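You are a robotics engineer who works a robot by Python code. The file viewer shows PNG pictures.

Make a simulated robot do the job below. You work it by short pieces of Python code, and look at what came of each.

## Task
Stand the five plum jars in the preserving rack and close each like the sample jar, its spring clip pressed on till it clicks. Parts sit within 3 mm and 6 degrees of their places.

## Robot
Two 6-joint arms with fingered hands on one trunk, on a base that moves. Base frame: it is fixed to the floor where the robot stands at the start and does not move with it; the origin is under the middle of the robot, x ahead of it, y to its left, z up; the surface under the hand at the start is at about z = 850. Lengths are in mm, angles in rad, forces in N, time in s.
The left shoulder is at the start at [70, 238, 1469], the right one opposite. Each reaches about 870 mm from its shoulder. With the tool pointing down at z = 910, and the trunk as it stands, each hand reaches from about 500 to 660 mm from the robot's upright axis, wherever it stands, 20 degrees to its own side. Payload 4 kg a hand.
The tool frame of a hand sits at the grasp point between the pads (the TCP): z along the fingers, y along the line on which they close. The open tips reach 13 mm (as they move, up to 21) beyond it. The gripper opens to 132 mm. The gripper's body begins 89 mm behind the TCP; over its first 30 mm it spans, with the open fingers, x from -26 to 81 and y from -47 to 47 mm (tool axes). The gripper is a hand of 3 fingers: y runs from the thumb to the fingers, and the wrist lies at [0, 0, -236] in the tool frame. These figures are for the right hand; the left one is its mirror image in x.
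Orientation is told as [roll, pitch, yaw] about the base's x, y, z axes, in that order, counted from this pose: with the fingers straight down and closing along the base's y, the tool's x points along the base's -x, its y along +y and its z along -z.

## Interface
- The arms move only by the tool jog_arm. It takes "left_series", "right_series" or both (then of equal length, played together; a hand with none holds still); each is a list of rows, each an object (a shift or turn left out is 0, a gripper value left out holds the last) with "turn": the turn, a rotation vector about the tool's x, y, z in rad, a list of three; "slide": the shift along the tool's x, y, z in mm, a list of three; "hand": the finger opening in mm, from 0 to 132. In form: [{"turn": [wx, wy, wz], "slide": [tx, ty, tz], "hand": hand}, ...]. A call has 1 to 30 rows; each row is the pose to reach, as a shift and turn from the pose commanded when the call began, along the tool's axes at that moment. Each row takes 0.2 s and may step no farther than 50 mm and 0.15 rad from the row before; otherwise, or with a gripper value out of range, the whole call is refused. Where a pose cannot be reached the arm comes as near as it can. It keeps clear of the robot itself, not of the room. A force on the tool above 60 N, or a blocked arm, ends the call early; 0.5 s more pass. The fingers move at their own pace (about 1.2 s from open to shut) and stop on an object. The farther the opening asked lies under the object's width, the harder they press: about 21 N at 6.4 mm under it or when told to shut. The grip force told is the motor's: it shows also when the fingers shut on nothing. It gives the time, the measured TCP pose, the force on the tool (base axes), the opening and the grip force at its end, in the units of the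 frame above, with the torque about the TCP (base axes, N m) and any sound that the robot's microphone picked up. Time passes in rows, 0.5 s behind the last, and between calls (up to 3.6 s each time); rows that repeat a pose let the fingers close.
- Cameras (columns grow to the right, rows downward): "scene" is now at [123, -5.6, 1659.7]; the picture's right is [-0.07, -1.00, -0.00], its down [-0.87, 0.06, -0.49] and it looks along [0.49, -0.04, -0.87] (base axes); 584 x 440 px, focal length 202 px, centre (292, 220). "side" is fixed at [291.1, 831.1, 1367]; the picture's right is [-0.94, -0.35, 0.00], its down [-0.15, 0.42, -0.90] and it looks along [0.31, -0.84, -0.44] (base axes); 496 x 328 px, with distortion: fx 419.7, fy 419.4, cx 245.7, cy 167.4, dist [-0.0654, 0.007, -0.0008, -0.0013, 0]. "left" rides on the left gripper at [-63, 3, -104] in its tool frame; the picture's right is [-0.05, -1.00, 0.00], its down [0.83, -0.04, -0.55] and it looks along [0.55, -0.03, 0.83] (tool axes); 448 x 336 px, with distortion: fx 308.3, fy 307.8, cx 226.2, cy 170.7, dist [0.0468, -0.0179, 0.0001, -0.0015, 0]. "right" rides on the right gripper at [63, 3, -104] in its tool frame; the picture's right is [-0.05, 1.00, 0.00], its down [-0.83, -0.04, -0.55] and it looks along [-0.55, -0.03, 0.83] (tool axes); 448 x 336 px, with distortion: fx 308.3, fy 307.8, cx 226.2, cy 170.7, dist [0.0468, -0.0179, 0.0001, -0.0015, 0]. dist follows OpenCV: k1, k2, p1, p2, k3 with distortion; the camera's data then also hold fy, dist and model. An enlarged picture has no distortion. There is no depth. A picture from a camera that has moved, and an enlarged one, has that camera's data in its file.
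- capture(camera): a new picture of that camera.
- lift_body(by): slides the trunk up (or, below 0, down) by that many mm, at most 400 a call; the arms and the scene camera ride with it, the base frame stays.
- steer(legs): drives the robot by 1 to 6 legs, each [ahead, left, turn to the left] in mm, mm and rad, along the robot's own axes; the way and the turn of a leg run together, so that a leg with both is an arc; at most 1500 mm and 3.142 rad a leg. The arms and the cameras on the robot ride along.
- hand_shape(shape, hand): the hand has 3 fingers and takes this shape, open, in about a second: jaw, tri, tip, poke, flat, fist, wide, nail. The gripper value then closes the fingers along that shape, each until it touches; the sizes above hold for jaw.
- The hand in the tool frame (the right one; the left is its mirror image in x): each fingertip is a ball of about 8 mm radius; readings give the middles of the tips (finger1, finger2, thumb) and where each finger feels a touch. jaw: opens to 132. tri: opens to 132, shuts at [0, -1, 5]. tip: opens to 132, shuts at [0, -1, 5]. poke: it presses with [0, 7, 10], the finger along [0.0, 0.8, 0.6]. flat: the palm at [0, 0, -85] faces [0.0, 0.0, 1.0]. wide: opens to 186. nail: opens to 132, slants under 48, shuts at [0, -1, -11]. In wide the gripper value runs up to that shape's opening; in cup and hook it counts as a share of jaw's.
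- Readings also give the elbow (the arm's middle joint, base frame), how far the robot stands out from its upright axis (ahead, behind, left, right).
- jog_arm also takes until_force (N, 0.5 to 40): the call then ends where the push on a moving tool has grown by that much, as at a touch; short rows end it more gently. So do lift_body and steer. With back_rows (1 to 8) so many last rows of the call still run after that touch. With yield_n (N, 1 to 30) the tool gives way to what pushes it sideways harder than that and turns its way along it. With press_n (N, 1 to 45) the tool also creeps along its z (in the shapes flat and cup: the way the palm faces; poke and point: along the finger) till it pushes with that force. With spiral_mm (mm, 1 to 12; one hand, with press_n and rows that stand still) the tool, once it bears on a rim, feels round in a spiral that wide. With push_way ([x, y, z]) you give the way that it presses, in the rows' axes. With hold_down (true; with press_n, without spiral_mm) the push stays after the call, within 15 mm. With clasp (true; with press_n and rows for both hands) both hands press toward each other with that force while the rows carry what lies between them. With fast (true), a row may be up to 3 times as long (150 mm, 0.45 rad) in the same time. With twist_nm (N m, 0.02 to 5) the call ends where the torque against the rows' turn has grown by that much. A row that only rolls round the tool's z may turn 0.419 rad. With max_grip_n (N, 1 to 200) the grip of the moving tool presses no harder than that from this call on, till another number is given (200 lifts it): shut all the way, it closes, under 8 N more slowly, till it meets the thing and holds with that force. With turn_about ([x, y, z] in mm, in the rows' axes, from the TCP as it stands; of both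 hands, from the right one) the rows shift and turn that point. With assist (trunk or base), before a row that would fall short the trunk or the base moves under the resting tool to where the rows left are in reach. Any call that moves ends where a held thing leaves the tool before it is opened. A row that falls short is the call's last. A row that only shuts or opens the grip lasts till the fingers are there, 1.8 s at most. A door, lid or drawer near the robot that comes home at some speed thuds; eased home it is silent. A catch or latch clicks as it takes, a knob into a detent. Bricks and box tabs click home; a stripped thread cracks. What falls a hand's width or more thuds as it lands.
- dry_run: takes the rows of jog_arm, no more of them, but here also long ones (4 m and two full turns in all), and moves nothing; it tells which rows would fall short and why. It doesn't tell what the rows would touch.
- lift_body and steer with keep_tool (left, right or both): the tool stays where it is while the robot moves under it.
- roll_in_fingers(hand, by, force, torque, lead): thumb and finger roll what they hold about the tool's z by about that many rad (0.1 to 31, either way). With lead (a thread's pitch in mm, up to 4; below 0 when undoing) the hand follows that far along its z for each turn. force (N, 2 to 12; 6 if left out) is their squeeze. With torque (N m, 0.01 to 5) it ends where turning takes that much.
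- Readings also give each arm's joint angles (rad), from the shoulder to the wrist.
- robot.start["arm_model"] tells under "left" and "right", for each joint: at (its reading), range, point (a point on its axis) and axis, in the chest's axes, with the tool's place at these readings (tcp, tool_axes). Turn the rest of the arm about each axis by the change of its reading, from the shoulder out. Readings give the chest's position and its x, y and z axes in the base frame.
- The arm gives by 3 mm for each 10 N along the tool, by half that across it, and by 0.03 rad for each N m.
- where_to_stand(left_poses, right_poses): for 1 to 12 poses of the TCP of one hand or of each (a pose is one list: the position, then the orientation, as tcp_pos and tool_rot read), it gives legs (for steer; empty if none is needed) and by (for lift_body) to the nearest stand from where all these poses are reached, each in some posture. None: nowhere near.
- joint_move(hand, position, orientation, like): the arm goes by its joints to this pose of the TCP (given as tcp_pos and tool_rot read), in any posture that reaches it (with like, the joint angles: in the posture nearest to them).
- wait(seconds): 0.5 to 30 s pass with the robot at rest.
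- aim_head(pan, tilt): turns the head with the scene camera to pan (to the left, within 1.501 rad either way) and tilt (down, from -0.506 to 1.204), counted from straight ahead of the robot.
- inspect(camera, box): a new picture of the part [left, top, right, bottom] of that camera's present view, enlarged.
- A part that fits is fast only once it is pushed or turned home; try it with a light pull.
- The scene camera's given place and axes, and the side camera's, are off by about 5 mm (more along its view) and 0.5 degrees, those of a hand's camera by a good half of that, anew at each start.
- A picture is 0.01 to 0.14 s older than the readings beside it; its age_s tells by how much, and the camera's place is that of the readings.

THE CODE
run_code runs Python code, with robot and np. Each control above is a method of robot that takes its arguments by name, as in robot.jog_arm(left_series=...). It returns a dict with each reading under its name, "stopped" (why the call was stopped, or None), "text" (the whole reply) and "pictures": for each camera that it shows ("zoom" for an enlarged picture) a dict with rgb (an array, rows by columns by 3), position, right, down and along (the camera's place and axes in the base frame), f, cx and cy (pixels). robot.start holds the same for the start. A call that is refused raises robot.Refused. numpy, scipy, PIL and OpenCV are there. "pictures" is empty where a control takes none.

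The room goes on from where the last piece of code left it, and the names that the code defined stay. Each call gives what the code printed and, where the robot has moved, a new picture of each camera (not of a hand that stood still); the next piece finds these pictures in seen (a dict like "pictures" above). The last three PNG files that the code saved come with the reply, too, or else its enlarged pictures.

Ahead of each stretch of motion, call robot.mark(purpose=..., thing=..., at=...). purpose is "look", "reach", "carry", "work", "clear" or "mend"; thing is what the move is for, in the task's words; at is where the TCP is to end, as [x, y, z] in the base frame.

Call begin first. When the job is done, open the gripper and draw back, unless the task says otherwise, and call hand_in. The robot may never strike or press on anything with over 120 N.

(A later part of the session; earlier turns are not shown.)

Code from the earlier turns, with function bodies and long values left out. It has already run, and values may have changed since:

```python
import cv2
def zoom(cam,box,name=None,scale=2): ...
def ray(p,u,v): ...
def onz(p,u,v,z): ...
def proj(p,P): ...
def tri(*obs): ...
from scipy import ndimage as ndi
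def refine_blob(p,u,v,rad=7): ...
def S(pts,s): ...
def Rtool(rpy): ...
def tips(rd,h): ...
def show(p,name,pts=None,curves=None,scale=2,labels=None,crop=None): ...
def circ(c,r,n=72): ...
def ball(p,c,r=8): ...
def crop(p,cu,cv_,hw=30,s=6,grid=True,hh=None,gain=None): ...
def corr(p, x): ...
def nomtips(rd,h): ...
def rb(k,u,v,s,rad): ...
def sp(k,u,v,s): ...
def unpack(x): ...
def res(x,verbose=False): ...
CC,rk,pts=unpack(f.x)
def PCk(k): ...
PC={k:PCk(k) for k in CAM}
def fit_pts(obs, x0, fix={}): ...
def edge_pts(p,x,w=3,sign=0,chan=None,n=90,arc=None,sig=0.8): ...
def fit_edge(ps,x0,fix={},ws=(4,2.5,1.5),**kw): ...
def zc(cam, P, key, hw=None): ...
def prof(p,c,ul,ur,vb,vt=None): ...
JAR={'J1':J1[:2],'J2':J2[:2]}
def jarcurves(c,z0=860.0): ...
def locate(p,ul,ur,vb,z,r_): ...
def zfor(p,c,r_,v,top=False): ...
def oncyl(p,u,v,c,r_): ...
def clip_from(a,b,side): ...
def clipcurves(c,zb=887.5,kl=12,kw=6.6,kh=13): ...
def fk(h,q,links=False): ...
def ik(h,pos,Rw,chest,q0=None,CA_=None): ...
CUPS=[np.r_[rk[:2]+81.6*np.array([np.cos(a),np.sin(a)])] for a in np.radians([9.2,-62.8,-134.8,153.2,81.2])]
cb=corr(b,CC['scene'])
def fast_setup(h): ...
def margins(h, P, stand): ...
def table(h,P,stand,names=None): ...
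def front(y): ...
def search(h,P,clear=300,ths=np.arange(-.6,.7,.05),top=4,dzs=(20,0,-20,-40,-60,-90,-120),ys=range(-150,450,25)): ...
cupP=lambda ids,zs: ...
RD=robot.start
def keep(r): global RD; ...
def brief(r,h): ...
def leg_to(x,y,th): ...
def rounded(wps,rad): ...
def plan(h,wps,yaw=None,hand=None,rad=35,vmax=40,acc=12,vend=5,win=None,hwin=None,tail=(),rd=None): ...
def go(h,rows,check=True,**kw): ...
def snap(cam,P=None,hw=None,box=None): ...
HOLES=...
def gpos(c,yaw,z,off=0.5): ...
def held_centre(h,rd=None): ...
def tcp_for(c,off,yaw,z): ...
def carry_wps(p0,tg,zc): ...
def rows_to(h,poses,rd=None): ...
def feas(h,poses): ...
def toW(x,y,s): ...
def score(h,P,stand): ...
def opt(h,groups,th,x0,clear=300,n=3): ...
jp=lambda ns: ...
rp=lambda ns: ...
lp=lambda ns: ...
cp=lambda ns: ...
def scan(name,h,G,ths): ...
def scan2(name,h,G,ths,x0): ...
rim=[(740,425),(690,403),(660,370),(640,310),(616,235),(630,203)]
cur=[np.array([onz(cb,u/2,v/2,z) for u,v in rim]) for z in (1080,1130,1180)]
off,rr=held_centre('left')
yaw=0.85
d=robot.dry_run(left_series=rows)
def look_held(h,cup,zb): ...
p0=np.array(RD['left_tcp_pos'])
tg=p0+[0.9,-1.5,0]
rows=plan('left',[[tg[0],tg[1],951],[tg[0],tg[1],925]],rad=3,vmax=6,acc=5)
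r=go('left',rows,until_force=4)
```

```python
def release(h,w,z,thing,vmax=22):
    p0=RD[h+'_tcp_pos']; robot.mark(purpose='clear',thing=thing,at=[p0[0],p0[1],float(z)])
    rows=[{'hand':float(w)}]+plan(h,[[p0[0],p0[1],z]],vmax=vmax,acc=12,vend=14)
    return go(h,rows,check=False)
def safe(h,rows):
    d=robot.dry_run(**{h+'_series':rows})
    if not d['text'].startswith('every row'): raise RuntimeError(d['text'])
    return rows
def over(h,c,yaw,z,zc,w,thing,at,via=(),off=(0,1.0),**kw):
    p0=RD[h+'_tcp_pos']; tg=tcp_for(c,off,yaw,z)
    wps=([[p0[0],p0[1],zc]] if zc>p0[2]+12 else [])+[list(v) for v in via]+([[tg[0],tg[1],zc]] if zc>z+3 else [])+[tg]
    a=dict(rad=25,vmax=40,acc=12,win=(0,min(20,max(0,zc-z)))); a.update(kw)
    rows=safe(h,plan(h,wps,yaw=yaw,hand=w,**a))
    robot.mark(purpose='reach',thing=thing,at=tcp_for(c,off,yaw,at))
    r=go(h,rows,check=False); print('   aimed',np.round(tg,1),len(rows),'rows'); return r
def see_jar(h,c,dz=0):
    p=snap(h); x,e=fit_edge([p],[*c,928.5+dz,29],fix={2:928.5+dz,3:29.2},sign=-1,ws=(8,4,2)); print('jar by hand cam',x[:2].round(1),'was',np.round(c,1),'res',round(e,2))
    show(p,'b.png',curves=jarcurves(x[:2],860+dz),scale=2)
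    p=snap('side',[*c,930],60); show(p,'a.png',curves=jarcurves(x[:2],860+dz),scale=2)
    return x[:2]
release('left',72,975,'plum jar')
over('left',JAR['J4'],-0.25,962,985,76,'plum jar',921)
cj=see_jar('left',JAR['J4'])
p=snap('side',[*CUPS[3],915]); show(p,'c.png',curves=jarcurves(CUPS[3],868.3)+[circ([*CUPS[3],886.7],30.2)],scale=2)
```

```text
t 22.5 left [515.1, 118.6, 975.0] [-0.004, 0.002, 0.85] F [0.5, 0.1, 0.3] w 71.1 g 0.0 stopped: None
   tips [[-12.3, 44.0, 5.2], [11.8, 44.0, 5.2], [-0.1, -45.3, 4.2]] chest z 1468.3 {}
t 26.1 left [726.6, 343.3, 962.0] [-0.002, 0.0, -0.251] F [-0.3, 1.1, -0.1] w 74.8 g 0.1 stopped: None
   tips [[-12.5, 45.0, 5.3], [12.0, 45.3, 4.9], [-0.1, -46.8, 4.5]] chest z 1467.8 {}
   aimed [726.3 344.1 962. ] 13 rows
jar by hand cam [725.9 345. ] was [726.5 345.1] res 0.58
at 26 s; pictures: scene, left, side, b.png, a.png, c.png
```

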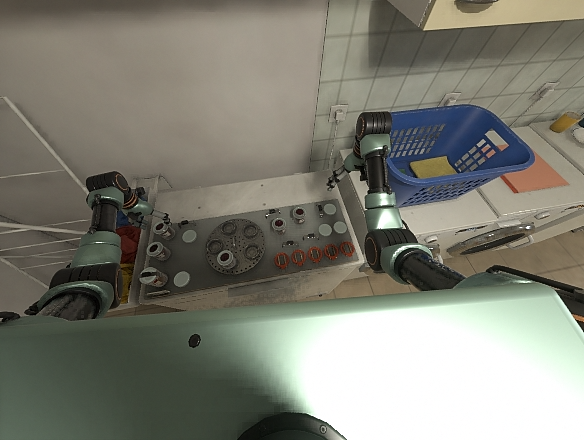

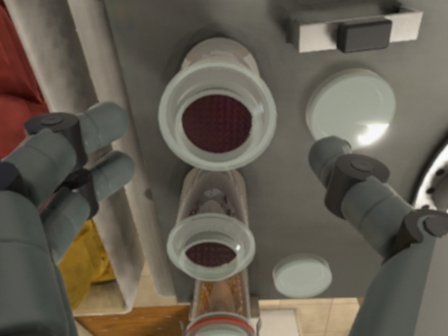

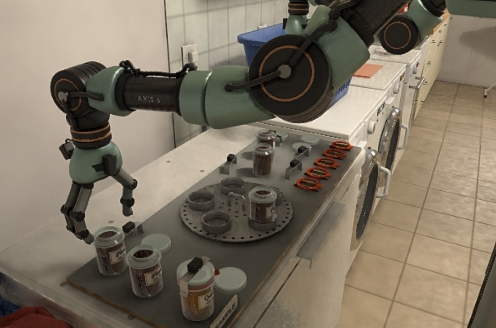

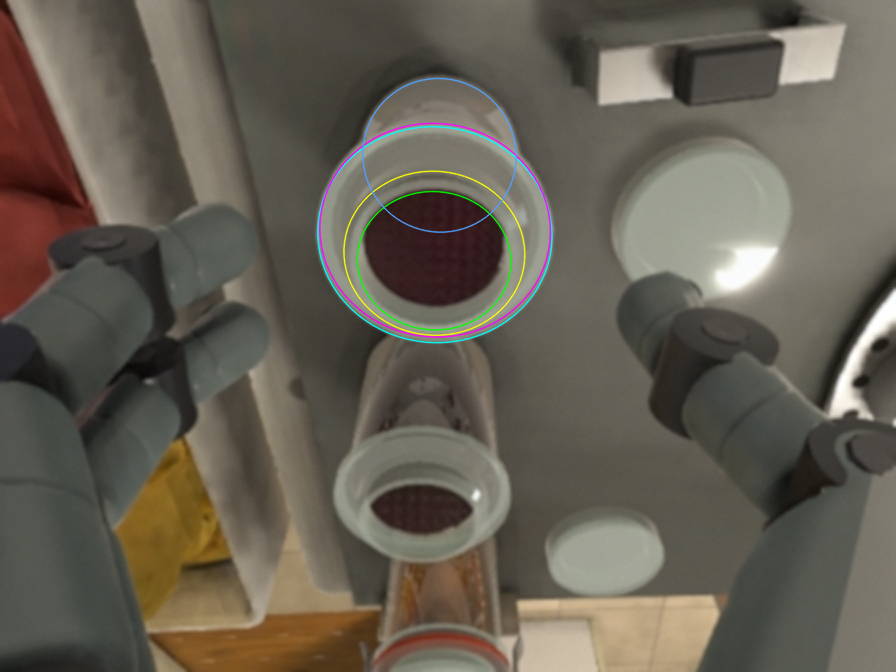

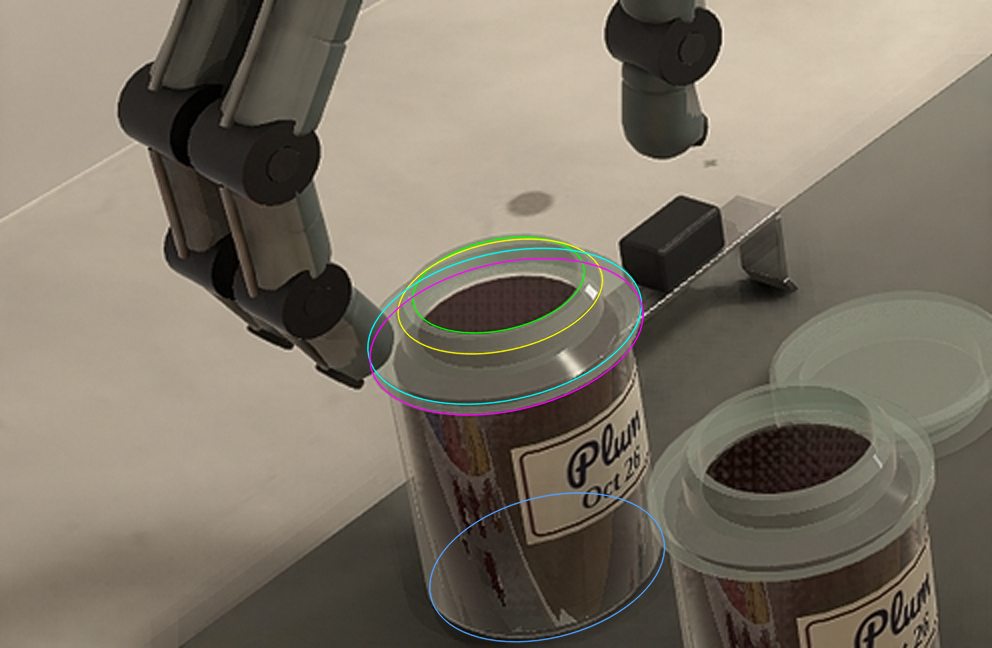

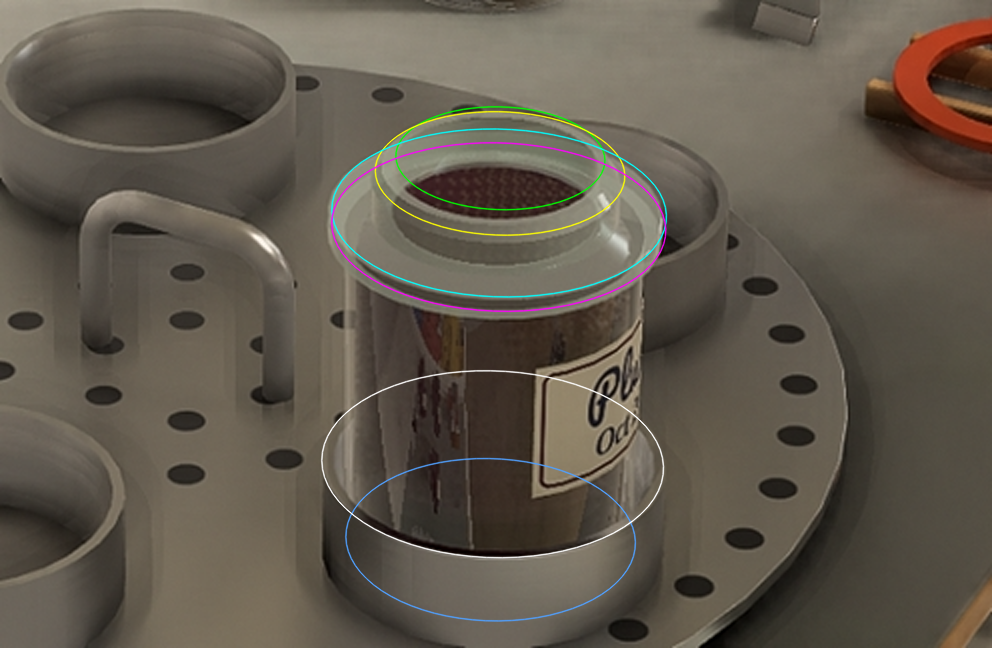

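```python
def grab(h,c,yaw,z,w,off=(0,1.0),vmax=18,**kw):
    p0=RD[h+'_tcp_pos']; tg=tcp_for(c,off,yaw,z)
    rows=safe(h,plan(h,[[tg[0],tg[1],p0[2]-min(10,(p0[2]-z)/3)],tg],yaw=yaw,rad=4,vmax=vmax,acc=8,vend=4,win=(0,(p0[2]-z)*.5),tail=[w]))
    r=go(h,rows,check=False,**kw); print('   aimed',np.round(tg,1)); return r
def carry(h,c,yaw,z,zc,thing,at,via=(),off=None,**kw):
    if off is None: off=held_centre(h)[0]
    p0=RD[h+'_tcp_pos']; tg=tcp_for(c,off,yaw,z)
    wps=[[p0[0],p0[1],zc if not via else via[0][2]]]+[list(v) for v in via]+[[tg[0],tg[1],zc],tg]
    a=dict(rad=22,vmax=34,acc=9,win=(35,15)); a.update(kw)
    rows=safe(h,plan(h,wps,yaw=yaw,**a))
    robot.mark(purpose='carry',thing=thing,at=tcp_for(c,off,yaw,at))
    r=go(h,rows,check=False); print('   aimed',np.round(tg,1),len(rows),'rows'); return r
ALLH=np.vstack([HOLES]+[[[rk[0]+rk[5]*np.cos(t+rk[7]),rk[1]+rk[5]*np.sin(t+rk[7]),rk[2]]] for t in np.radians(np.arange(51,400,60))])
def hole_fix(p,verbose=True,full=False):
    """camera pose error from the rack's holes; returns true-minus-read shift of a point near the holes' plane"""
    g=cv2.cvtColor(p['rgb'],cv2.COLOR_RGB2GRAY).astype(float); Hh,Ww=g.shape; obs=[]
    for P in ALLH:
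        if (P-p['position'])@p['along']<30: continue
        u,v=proj(p,P)[0]; rpx=3.2*p['f']/((P-p['position'])@p['along']); rad=int(np.ceil(rpx*1.9+1))
        if not(2*rad<u<Ww-2*rad and 2*rad<v<Hh-2*rad): continue
        try:
            with np.errstate(all='ignore'): a=refine_blob(p,u,v,rad)
            if not np.isfinite(a).all(): continue
        except Exception: continue
        t=np.linspace(0,2*np.pi,16,endpoint=False)
        ring=ndi.map_coordinates(g,[a[1]+1.7*rpx*np.sin(t),a[0]+1.7*rpx*np.cos(t)],order=1); cen=ndi.map_coordinates(g,[[a[1]],[a[0]]],order=1)[0]
        if ring.min()-cen>0.55*(np.median(ring)-cen) and np.median(ring)-cen>12 and ring.max()-cen<1.6*(np.median(ring)-cen):
            obs.append(P[:2]-onz(p,a[0],a[1],P[2])[:2])
    if len(obs)<3:
        if verbose: print('   holes: too few',len(obs))
        return None
    obs=np.array(obs); m=np.median(obs,0)
    if verbose: print('   holes',len(obs),'shift',m.round(2),'mad',np.median(np.abs(obs-m),0).round(2))
    return m
def held_world(h,off=None):
    if off is None: off=held_centre(h)[0]
    return np.array(RD[h+'_tcp_pos'])+Rtool(RD[h+'_tool_rot'])@[off[0],off[1],4]
JAR['J4']=(JAR['J4']+cj)/2
grab('left',JAR['J4'],-0.25,921,36)
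print(held_centre('left'))
if 42<RD['left_gripper_width']<50:
    carry('left',CUPS[0],-0.31,956,980,'plum jar',928)
    m=hole_fix(snap('left')); print(held_world('left'),CUPS[0]); look_held('left',0,60.5)
```

```text
t 28.4 left [724.7, 344.6, 921.8] [-0.001, 0.0, -0.251] F [-0.7, -0.3, -0.4] w 45.2 g 20.5 stopped: None
   tips [[-11.7, 31.7, 4.3], [12.3, 31.0, 5.1], [-0.1, -30.7, 3.2]] chest z 1467.7 {'left_touch': [[-10.2, 26.0, 4.5], [9.8, 25.3, 6.0], [-0.3, -23.8, 1.3]]}
   aimed [726.  344.1 921. ]
(array([-0.57089723,  1.49066654]), np.float64(32.19411058832496))
t 31.9 left [667.5, 93.2, 957.3] [0.003, 0.0, -0.305] F [-0.1, 0.0, -1.0] w 45.1 g 21.2 stopped: None
   tips [[-11.7, 31.7, 4.3], [11.8, 29.5, 4.7], [-0.1, -30.7, 3.2]] chest z 1467.9 {'left_touch': [[-9.5, 25.3, 4.4], [9.9, 24.9, 5.1], [-0.2, -23.7, 0.3]]}
   aimed [666.3  93.5 956. ] 14 rows
   holes 12 shift [-0.76  0.09] mad [0.48 0.19]
[670.41890501  93.4390686  953.3032957 ] [667.33557047  94.71367125]
[-2.71239798  1.09256704] [670.4153015   93.42762245 957.3032777 ]
at 32 s; pictures: scene, left, side, a.png, b.png, c.png
```

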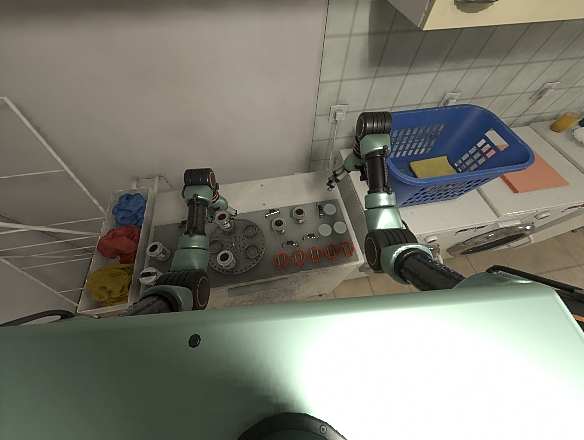

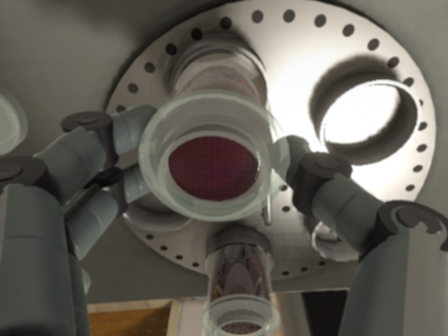

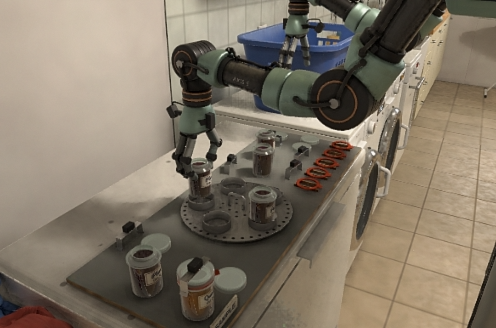

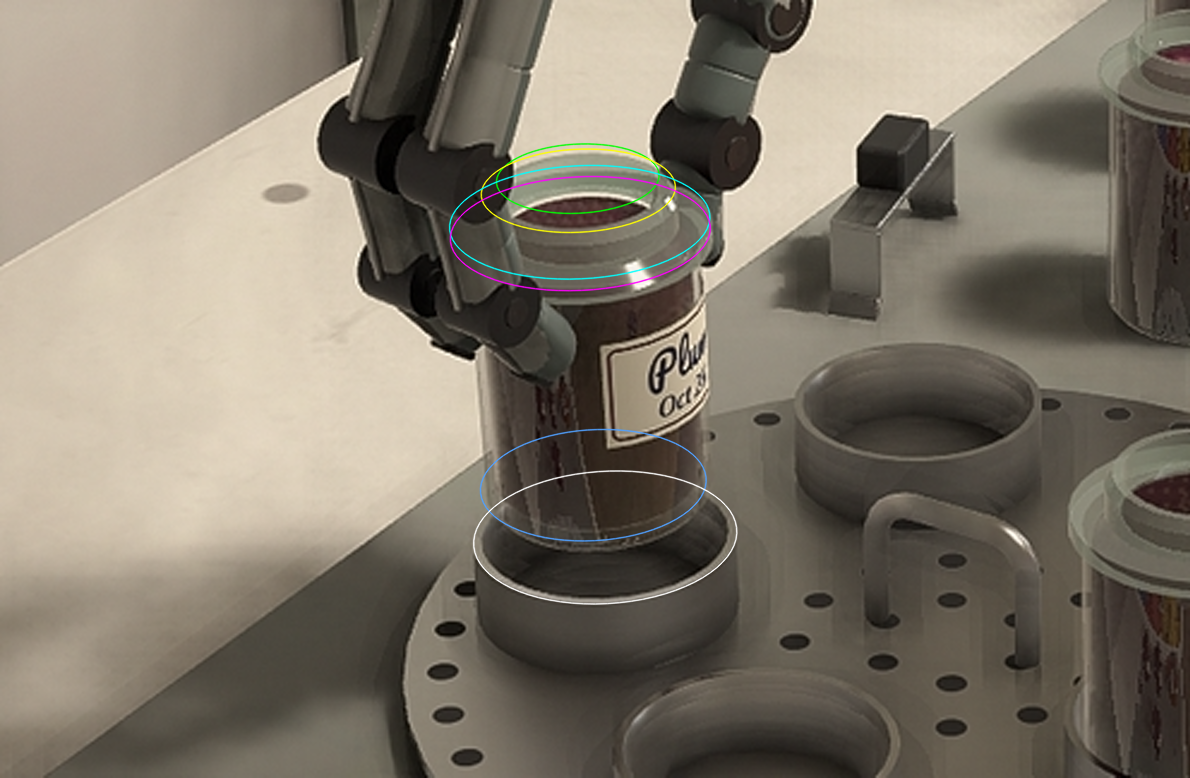

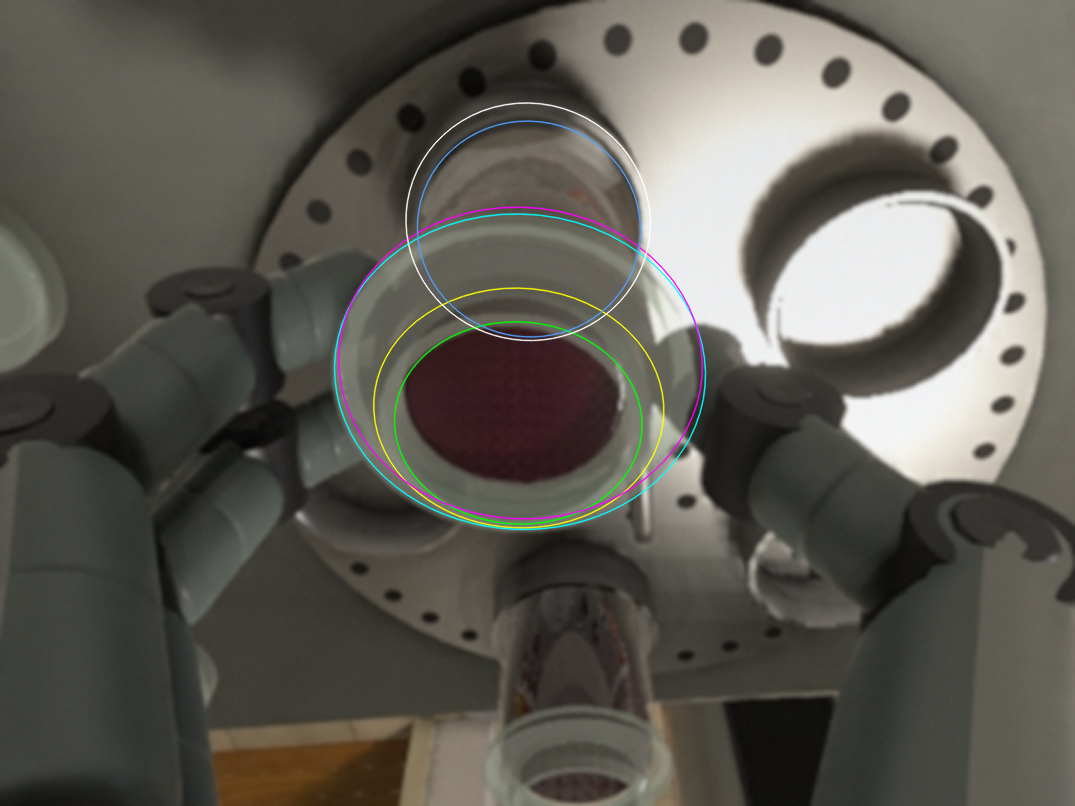

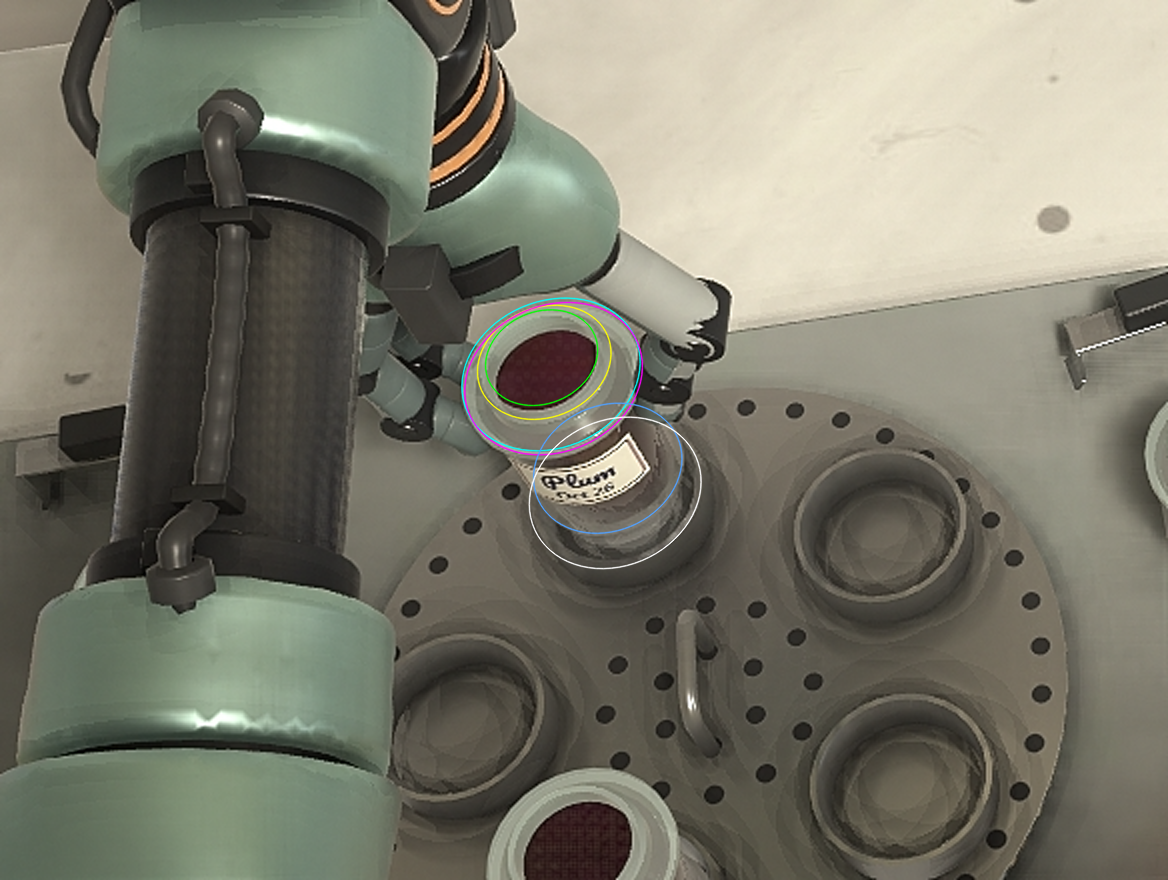

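```python
def gradmaps(p,sig=1.0):
    im=p['rgb'].astype(float)
    return [(ndi.gaussian_filter(im[...,c],sig,order=(0,1)),ndi.gaussian_filter(im[...,c],sig,order=(1,0))) for c in range(3)]
def arcs_for(p,c,spec):
    """spec: list of (dz,r,which) which: 'near','far','all'; returns 3D points (relative to c) and tangents"""
    d=np.array(p['position'])[:2]-np.array(c)[:2]; a0=np.arctan2(d[1],d[0]); P=[];T=[]
    for dz,r_,w in spec:
        t=a0+np.radians({'near':np.linspace(-85,85,40),'far':np.linspace(95,265,40),'all':np.linspace(0,355,72),'farside':np.r_[np.linspace(95,130,12),np.linspace(230,265,12)]}[w])
        P.append(np.stack([r_*np.cos(t),r_*np.sin(t),0*t+dz],1)); T.append(np.stack([-np.sin(t),np.cos(t),0*t],1))
    return np.vstack(P),np.vstack(T)
def fit_model(ps,c0,spec,rng=(4,4,3),model=None,cap=14):
    data=[]
    for p in ps:
        P,T=model(p) if model else arcs_for(p,c0,spec)
        q=proj(p,P+c0); t=proj(p,P+c0+T*.2)-q; n=np.stack([t[:,1],-t[:,0]],1); n/=np.linalg.norm(n,axis=1)[:,None]
        J=np.stack([proj(p,P+c0+e)-q for e in np.eye(3)],2)
        data.append((gradmaps(p),q,n,J))
    def sc(D):
        D=np.atleast_2d(D); s=np.zeros(len(D))
        for G,q,n,J in data:
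            Q=q[None]+np.einsum('pij,dj->dpi',J,D); co=[Q[...,1].ravel(),Q[...,0].ravel()]; m=0
            for gx,gy in G:
                m=m+(ndi.map_coordinates(gx,co,order=1).reshape(len(D),-1)*n[:,0]+ndi.map_coordinates(gy,co,order=1).reshape(len(D),-1)*n[:,1])**2
            s+=np.tanh(np.sqrt(m/3)/cap*1.5).mean(1)
        return s
    best=np.zeros(3)
    for st_,R_ in ((0.5,rng),(0.125,[min(r_,.5) for r_ in rng])):
        g=np.stack(np.meshgrid(*[np.arange(-r_,r_+1e-6,st_) for r_ in R_],indexing='ij'),-1).reshape(-1,3)+best
        s=sc(g); best=g[s.argmax()]
    return np.array(c0)+best,round(float(s.max()/len(ps)),2)
JSPEC=[(66.8,29.0,'near'),(69.6,29.0,'far'),(80.1,17.9,'all'),(69.6,29.0,'near')]
print('test J1',fit_model([PC['sc_mid'],PC['sd_J1']],np.r_[JAR['J1']+[1,-2],861],JSPEC))
print('test J2',fit_model([PC['sc_mid'],PC['sd_jars']],np.r_[JAR['J2']+[1,-2],861],JSPEC))
def jar_now(c,z,cams=('side','scene'),spec=None,rng=(4,4,3),pic=False):
    ps=[snap(k,[c[0],c[1],z+60]) if k in('side','scene') else snap(k) for k in cams]
    X,s=fit_model(ps,np.array([c[0],c[1],z],float),spec or JSPEC,rng); jar_now.ps=ps
    if pic:
        for p,n in zip(ps,'abc'): show(p,n+'.png',curves=jarcurves(X[:2],X[2]),scale=2)
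    return X,s
print('cup3',jar_now(CUPS[3],868),CUPS[3])
X,s=jar_now([669,94],895,pic=True); print(X,s,CUPS[0])
```

```text
test J1 (array([ 589.84808063, -111.91188103,  860.625     ]), 0.71)
test J2 (array([ 613.46303087, -209.52428436,  860.75      ]), 0.78)
cup3 (array([515.07524846, 117.95897366, 866.75      ]), 0.79) [513.95024846 118.45897366]
[669.25   93.875 895.25 ] 0.65 [667.33557047  94.71367125]
at 32 s; pictures: a.png, b.png
```

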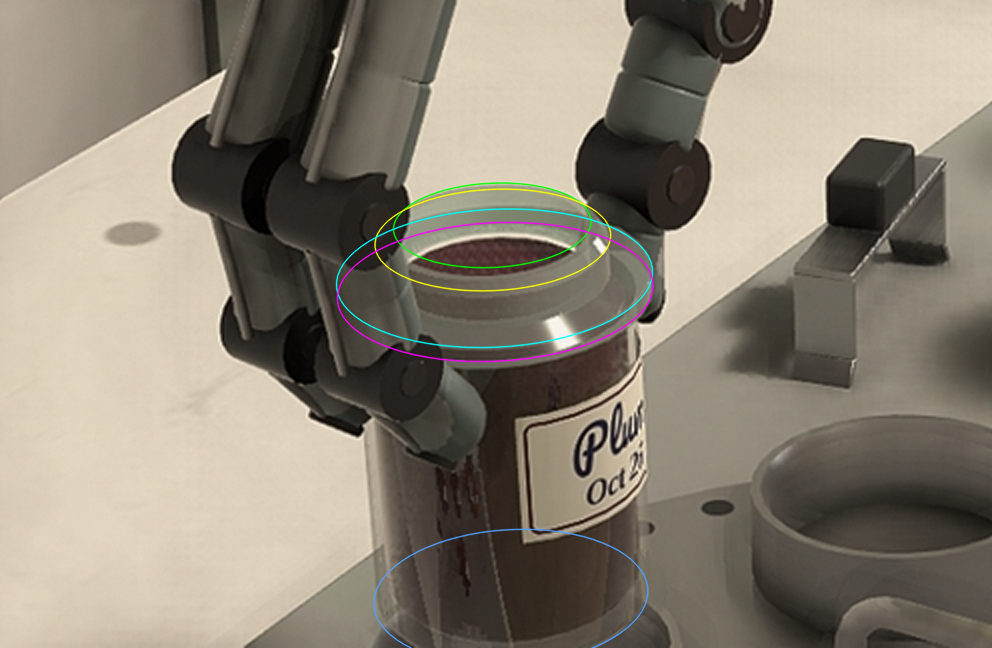

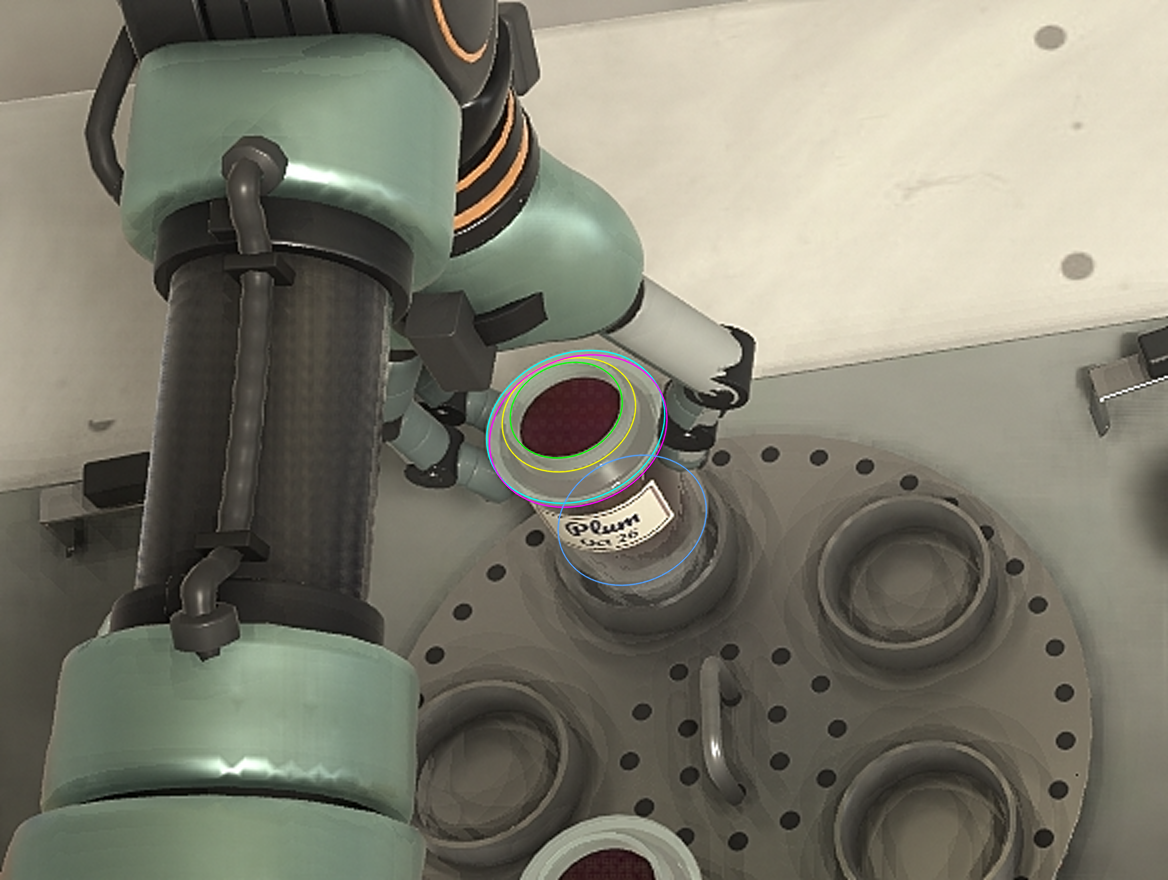

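```python
def snapf(cam,P=None,hw=None,verbose=False):
    """snap, with the reading noise of moving cameras taken out by the rack's holes"""
    p=snap(cam,P,hw)
    if cam=='side': return p
    m=hole_fix(snap(cam,rk[:3]) if cam=='scene' else (p if P is None else snap(cam)),verbose)
    if m is not None and np.abs(m).max()<4: p['position']=p['position']+[m[0],m[1],0]
    return p
def jar_now(c,z,cams=('side','scene'),spec=None,rng=(4,4,3),pic=False):
    ps=[snapf(k,[c[0],c[1],z+60]) if k in('side','scene') else snapf(k) for k in cams]
    X,s=fit_model(ps,np.array([c[0],c[1],z],float),spec or JSPEC,rng); jar_now.ps=ps
    if pic:
        for p,n in zip(ps,'abc'): show(p,n+'.png',curves=jarcurves(X[:2],X[2]),scale=2)
    return X,s
def lower(h,dxy,zend,force=4,vmax=6,first=4):
    p0=np.array(RD[h+'_tcp_pos']); tg=p0[:2]+dxy
    rows=plan(h,[[tg[0],tg[1],p0[2]-first],[tg[0],tg[1],zend]],rad=2,vmax=vmax,acc=5)
    return go(h,rows,check=False,until_force=force)
print(hole_fix(snap('scene',rk[:3])))
print('cup3',jar_now(CUPS[3],867),CUPS[3])
X,s=jar_now([669,94],895); print(X,s,CUPS[0])
lower('left',CUPS[0]-X[:2],924)
if RD['left_tcp_pos'][2]<931:
    release('left',72,975,'plum jar')
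    over('left',JAR['J5'],-0.25,962,982,76,'plum jar',921)
    cj=see_jar('left',JAR['J5'])
    print('cup0',jar_now(CUPS[0],867),CUPS[0])
```

```text
holes 38 shift [-0.59  0.72] mad [0.07 0.07]
[-0.58820977  0.72088207]
cup3 (array([514.57524846, 118.45897366, 867.125     ]), 0.79) [513.95024846 118.45897366]
[668.375  94.5   895.75 ] 0.64 [667.33557047  94.71367125]
t 34.0 left [667.2, 94.2, 928.2] [0.004, 0.0, -0.305] F [-0.9, 0.2, -0.9] w 45.1 g 20.9 stopped: stopped in row 7 (left hand): the force on the tool changed by as much as was asked; the commanded pose now lies on the row's line, as far along as the tool got
   tips [[-11.7, 31.7, 4.3], [11.8, 29.5, 4.7], [-0.1, -30.7, 3.2]] chest z 1467.9 {'left_touch': [[-9.3, 26.0, 5.0], [10.6, 25.0, 5.4], [0.1, -25.5, 0.6]]}
t 36.2 left [667.1, 95.4, 976.3] [0.004, -0.002, -0.305] F [0.0, -1.1, 0.1] w 70.1 g 0.1 stopped: None
   tips [[-11.3, 43.3, 4.4], [12.1, 44.1, 5.2], [0.3, -45.3, 4.1]] chest z 1468.0 {}
t 39.3 left [637.3, 365.1, 960.6] [-0.002, 0.0, -0.257] F [0.6, -0.8, -0.9] w 74.4 g 0.1 stopped: None
   tips [[-11.7, 46.5, 6.0], [12.0, 46.3, 5.2], [-0.2, -46.8, 3.3]] chest z 1467.1 {}
   aimed [637.7 367.4 962. ] 11 rows
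jar by hand cam [637.1 369.6] was [637.9 368.4] res 0.52
cup0 (array([667.71057047,  94.58867125, 867.5       ]), 0.69) [667.33557047  94.71367125]
at 39 s; pictures: scene, left, side, b.png, a.png
```

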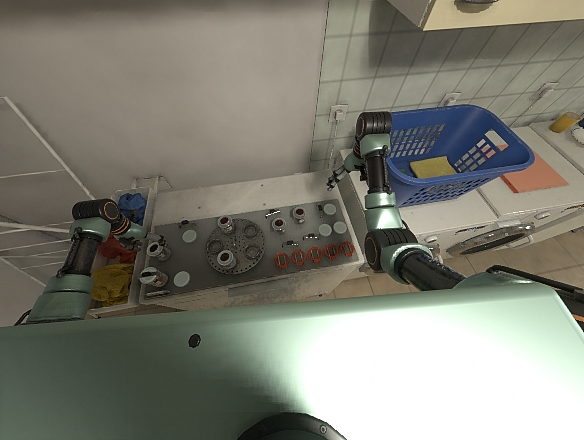

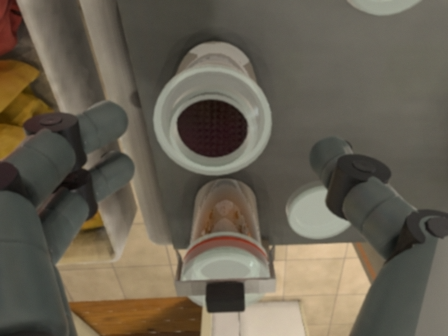

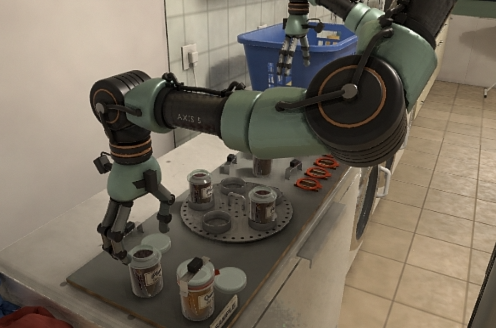

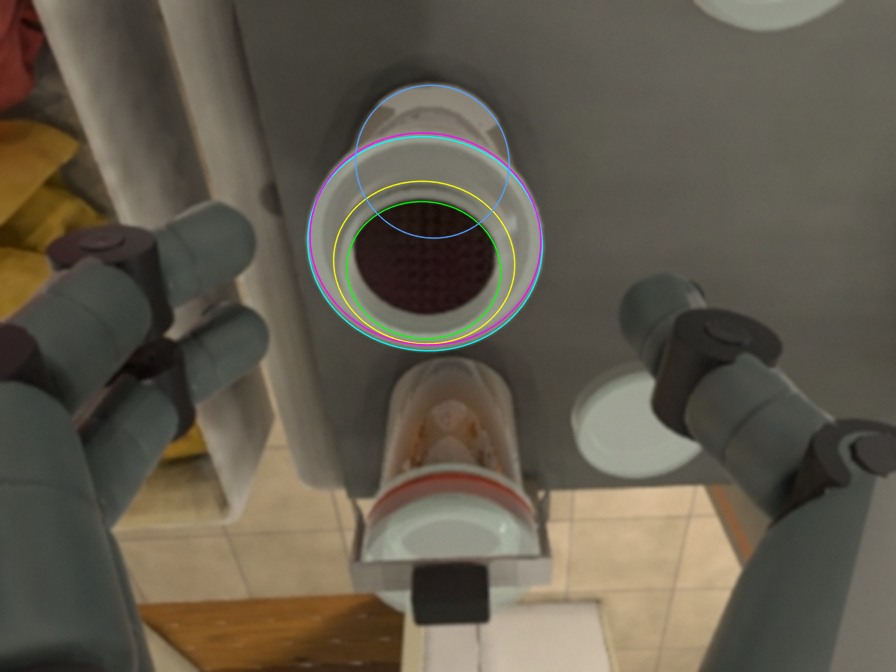

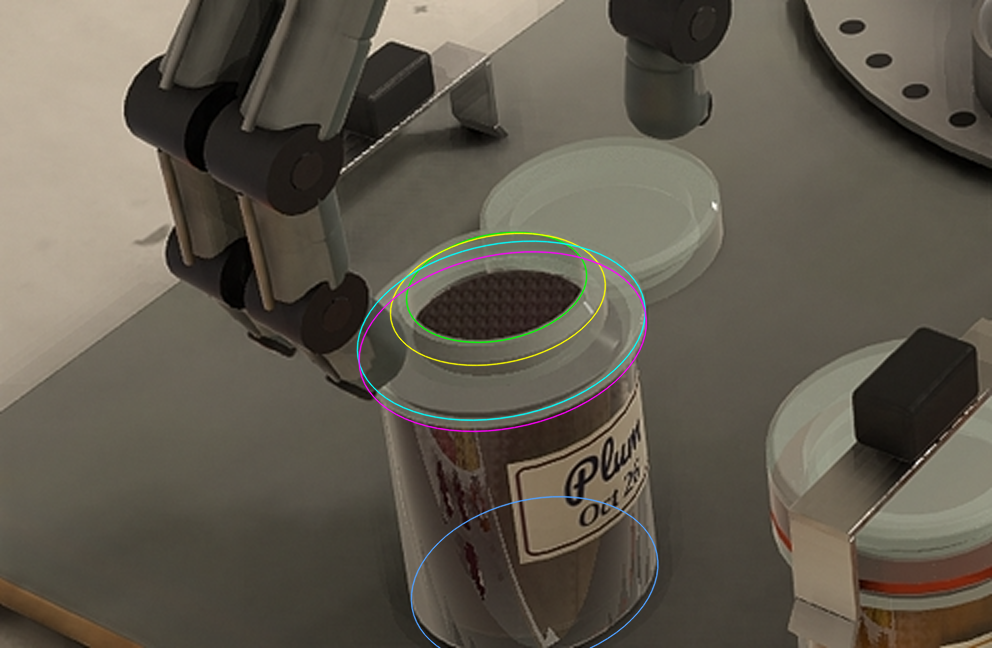

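```python
def jar_to_cup(h,c,yaw0,yaw1,cup,off,via=()):
    grab(h,c,yaw0,921,36,off=off)
    assert 42<RD[h+'_gripper_width']<50
    carry(h,CUPS[cup],yaw1,956,978,'plum jar',928,off=off,via=via)
    P=held_world(h,off); X,s=jar_now(P[:2],RD[h+'_tcp_pos'][2]-60.7,pic=True); print('jar',X,s,'by readings',P[:2].round(1),'cup',CUPS[cup].round(1))
    assert np.linalg.norm(X[:2]-P[:2])<3 and s>0.45
    lower(h,CUPS[cup]-X[:2],924)
    assert RD[h+'_tcp_pos'][2]<931
jar_to_cup('left',(cj*2+JAR['J5'])/3,-0.25,-0.245,4,(-0.6,1.5))
print('cup4',jar_now(CUPS[4],867,pic=True),CUPS[4])
```

```text
t 41.7 left [636.8, 367.5, 920.4] [0.001, 0.002, -0.248] F [0.6, 1.3, -0.1] w 45.9 g 20.5 stopped: None
   tips [[-11.8, 31.2, 4.5], [11.6, 30.7, 4.4], [0.2, -30.0, 3.7]] chest z 1467.0 {'left_touch': [[-9.6, 27.3, 4.6], [9.2, 26.4, 4.5], [0.0, -23.8, -0.2]]}
   aimed [636.4 367.9 921. ]
t 45.2 left [599.2, 162.4, 956.7] [-0.001, 0.002, -0.248] F [0.3, -0.6, -1.5] w 44.7 g 21.2 stopped: None
   tips [[-11.7, 30.9, 5.1], [12.2, 30.2, 5.4], [0.2, -30.0, 3.7]] chest z 1468.5 {'left_touch': [[-9.4, 26.4, 4.8], [9.2, 24.8, 4.5], [0.0, -24.9, 0.5]]}
   aimed [598.3 161.  956. ] 13 rows
jar [600.89110028 163.20491496 894.75      ] 0.59 by readings [600.1 163.7] cup [599.3 162.3]
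t 47.3 left [597.2, 159.8, 927.9] [0.003, 0.002, -0.248] F [1.0, 1.9, -0.4] w 44.7 g 21.1 stopped: stopped in row 7 (left hand): the force on the tool changed by as much as was asked; the commanded pose now lies on the row's line, as far along as the tool got
   tips [[-11.7, 30.9, 5.1], [12.2, 30.2, 5.4], [0.2, -30.0, 3.7]] chest z 1468.5 {'left_touch': [[-10.3, 25.3, 5.0], [8.9, 25.7, 4.4], [0.4, -25.5, -0.4]]}
cup4 (array([600.14389548, 162.43180226, 866.875     ]), 0.61) [599.26889548 162.30680226]
at 47 s; pictures: scene, left, side, a.png, b.png
```

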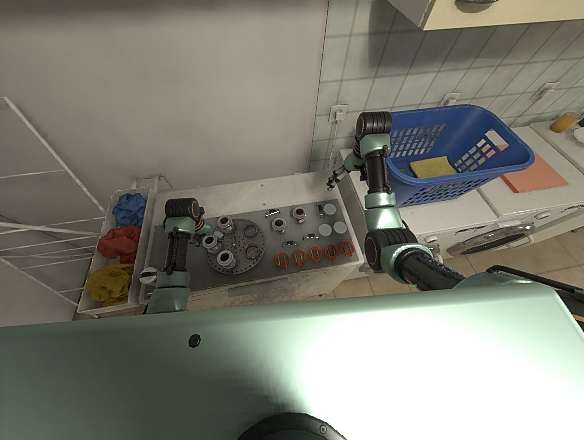

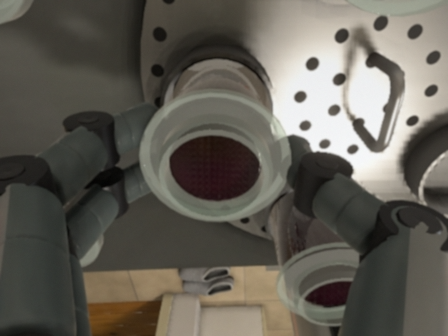

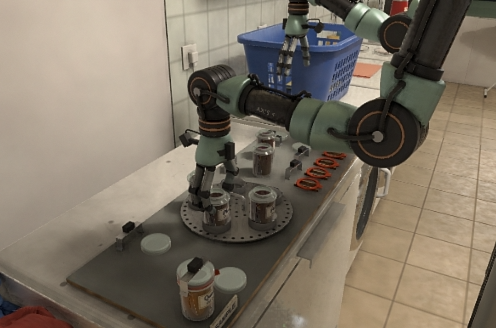

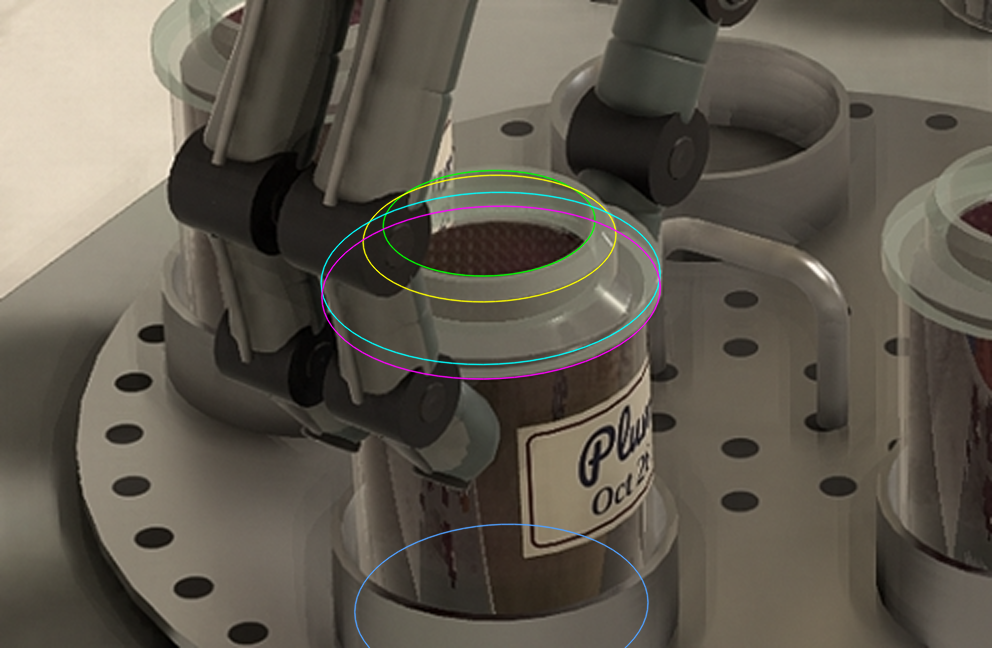

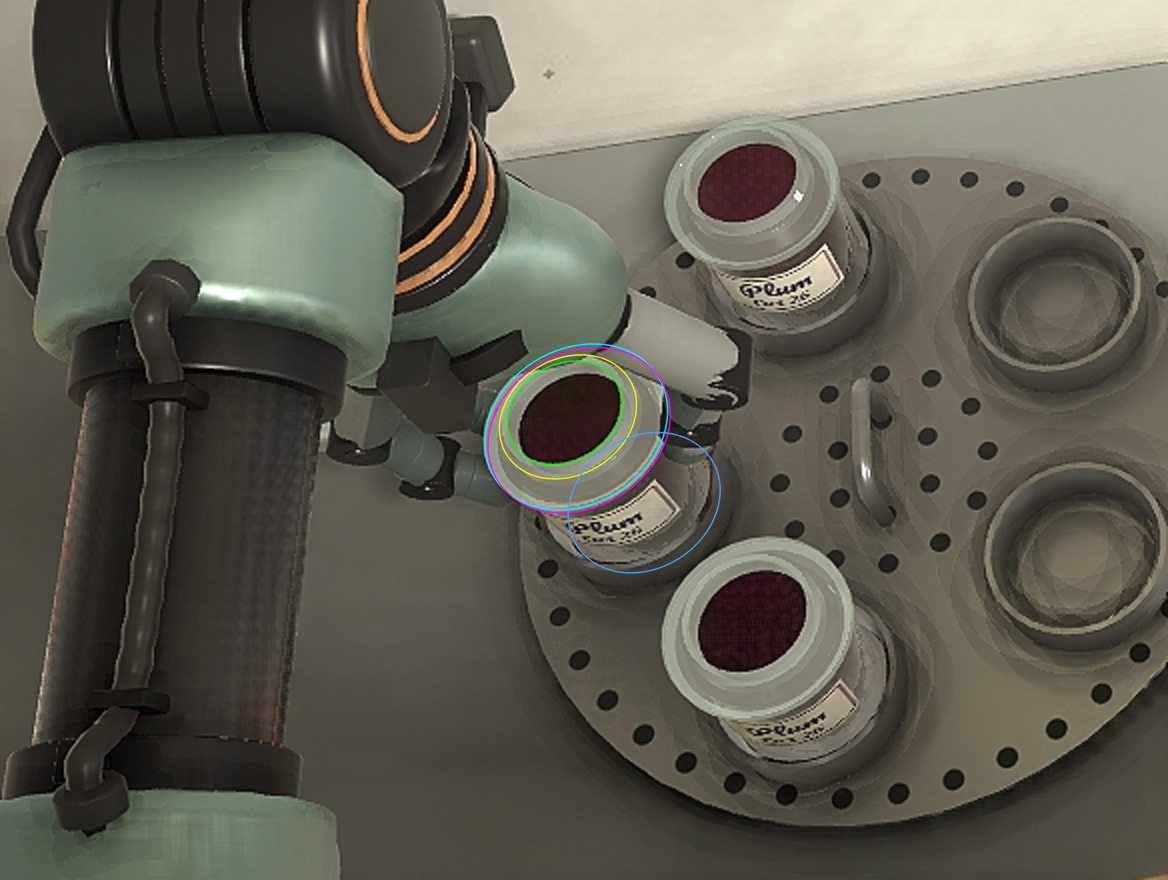

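```python
stand=(*RD['robot x, y, heading'],0); pk=toW(255,275,stand); print(pk)
p0=RD['left_tcp_pos']
rows=[{'hand':72.0}]+plan('left',[[p0[0],p0[1],990],[pk[0]+25,pk[1],990],[pk[0],pk[1],945]],rad=[18,35],vmax=40,acc=12)
d=robot.dry_run(left_series=rows); print(len(rows),d['text'])
GBB=jp(['J1','J2'])+rp((1,2,3))+cupP(range(5),(945,975))+cupP((1,2),(928,))
GBB5=GBB+rp((4,5))
for s in ((25,244,.2),(10,205,.28),(20,215,.25),(30,225,.23)):
    print(s,score('right',GBB,(*s,0)).min().round(2),score('right',GBB5,(*s,0)).min().round(2), np.round(toW(568,-254,s)))
```

```text
[np.float64(409.49725053891933), np.float64(201.5073160791365)]
12 every row is in reach
left fingertips at the last pose, as now bent (base frame): [[428.0, 229.0, 939.0], [405.0, 234.0, 939.0], [402.0, 173.0, 941.0]]
(25, 244, 0.2) 0.18 0.15 [632. 108.]
(10, 205, 0.28) 0.19 0.09 [626. 118.]
(20, 215, 0.25) 0.18 0.1 [633. 109.]
(30, 225, 0.23) 0.15 0.1 [641. 107.]
at 47 s; pictures: scene, side
```

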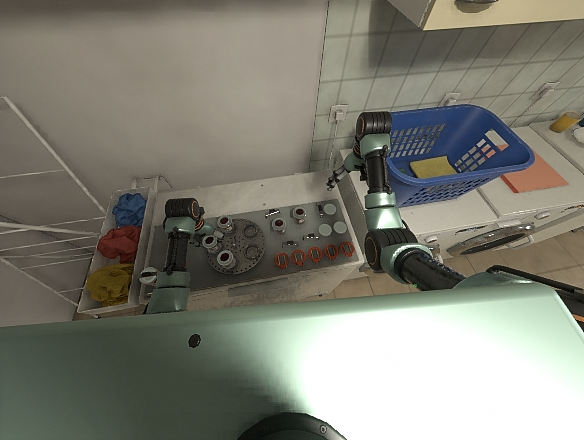

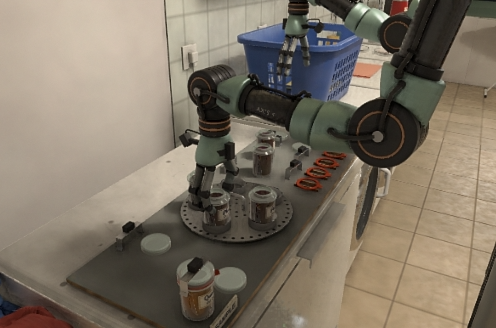

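```python
G=jp(['J1','J2'])+rp((1,2))+cupP((1,2,3,4),(945,975))+cupP((1,2),(928,))
for s in ((30,240,.25),(20,235,.25),(15,245,.25),(25,260,.2),(10,215,.3)): print(s,score('right',G,(*s,0)).min().round(2))
robot.mark(purpose='clear',thing='plum jar',at=[float(pk[0]),float(pk[1]),945])
go('left',rows,check=False)
robot.mark(purpose='reach',thing='plum jar',at=[*JAR['J1'].tolist(),921])
r=keep(robot.steer(legs=[leg_to(18,240,0.25)])); brief(r,'right'); print(r['robot x, y, heading'])
for n in('J1','J2'): print(n,jar_now(JAR[n],860.7),JAR[n])
p=snap('right'); show(p,'a.png',pts=ALLH,scale=2); hole_fix(p)
```

```text
(30, 240, 0.25) 0.17
(20, 235, 0.25) 0.18
(15, 245, 0.25) 0.18
(25, 260, 0.2) 0.18
(10, 215, 0.3) 0.18
t 50.9 left [407.9, 201.3, 944.1] [-0.001, 0.0, -0.248] F [0.8, -0.1, 0.7] w 71.6 g 0.2 stopped: None
   tips [[-11.7, 44.3, 5.6], [12.8, 44.0, 4.9], [0.1, -45.1, 4.2]] chest z 1467.0 {}
t 53.5 right [626.8, 140.4, 1085.7] [-0.001, -0.001, 0.25] F [-1.2, -0.2, 0.6] w 132.0 g 0.1 stopped: None
   tips [[12.1, 74.2, 4.7], [-12.7, 74.8, 4.8], [-0.6, -75.2, 4.0]] chest z 1468.2 {}
[16.7, 247.3, 0.25]
J1 (array([ 589.09808063, -110.78688103,  861.325     ]), 0.48) [ 590.34808063 -112.28688103]
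J2 (array([ 614.33803087, -209.27428436,  860.825     ]), 0.64) [ 614.21303087 -210.02428436]
   holes 8 shift [-1.57 -0.81] mad [0.03 0.13]
at 53 s; pictures: scene, right, left, side, a.png
```

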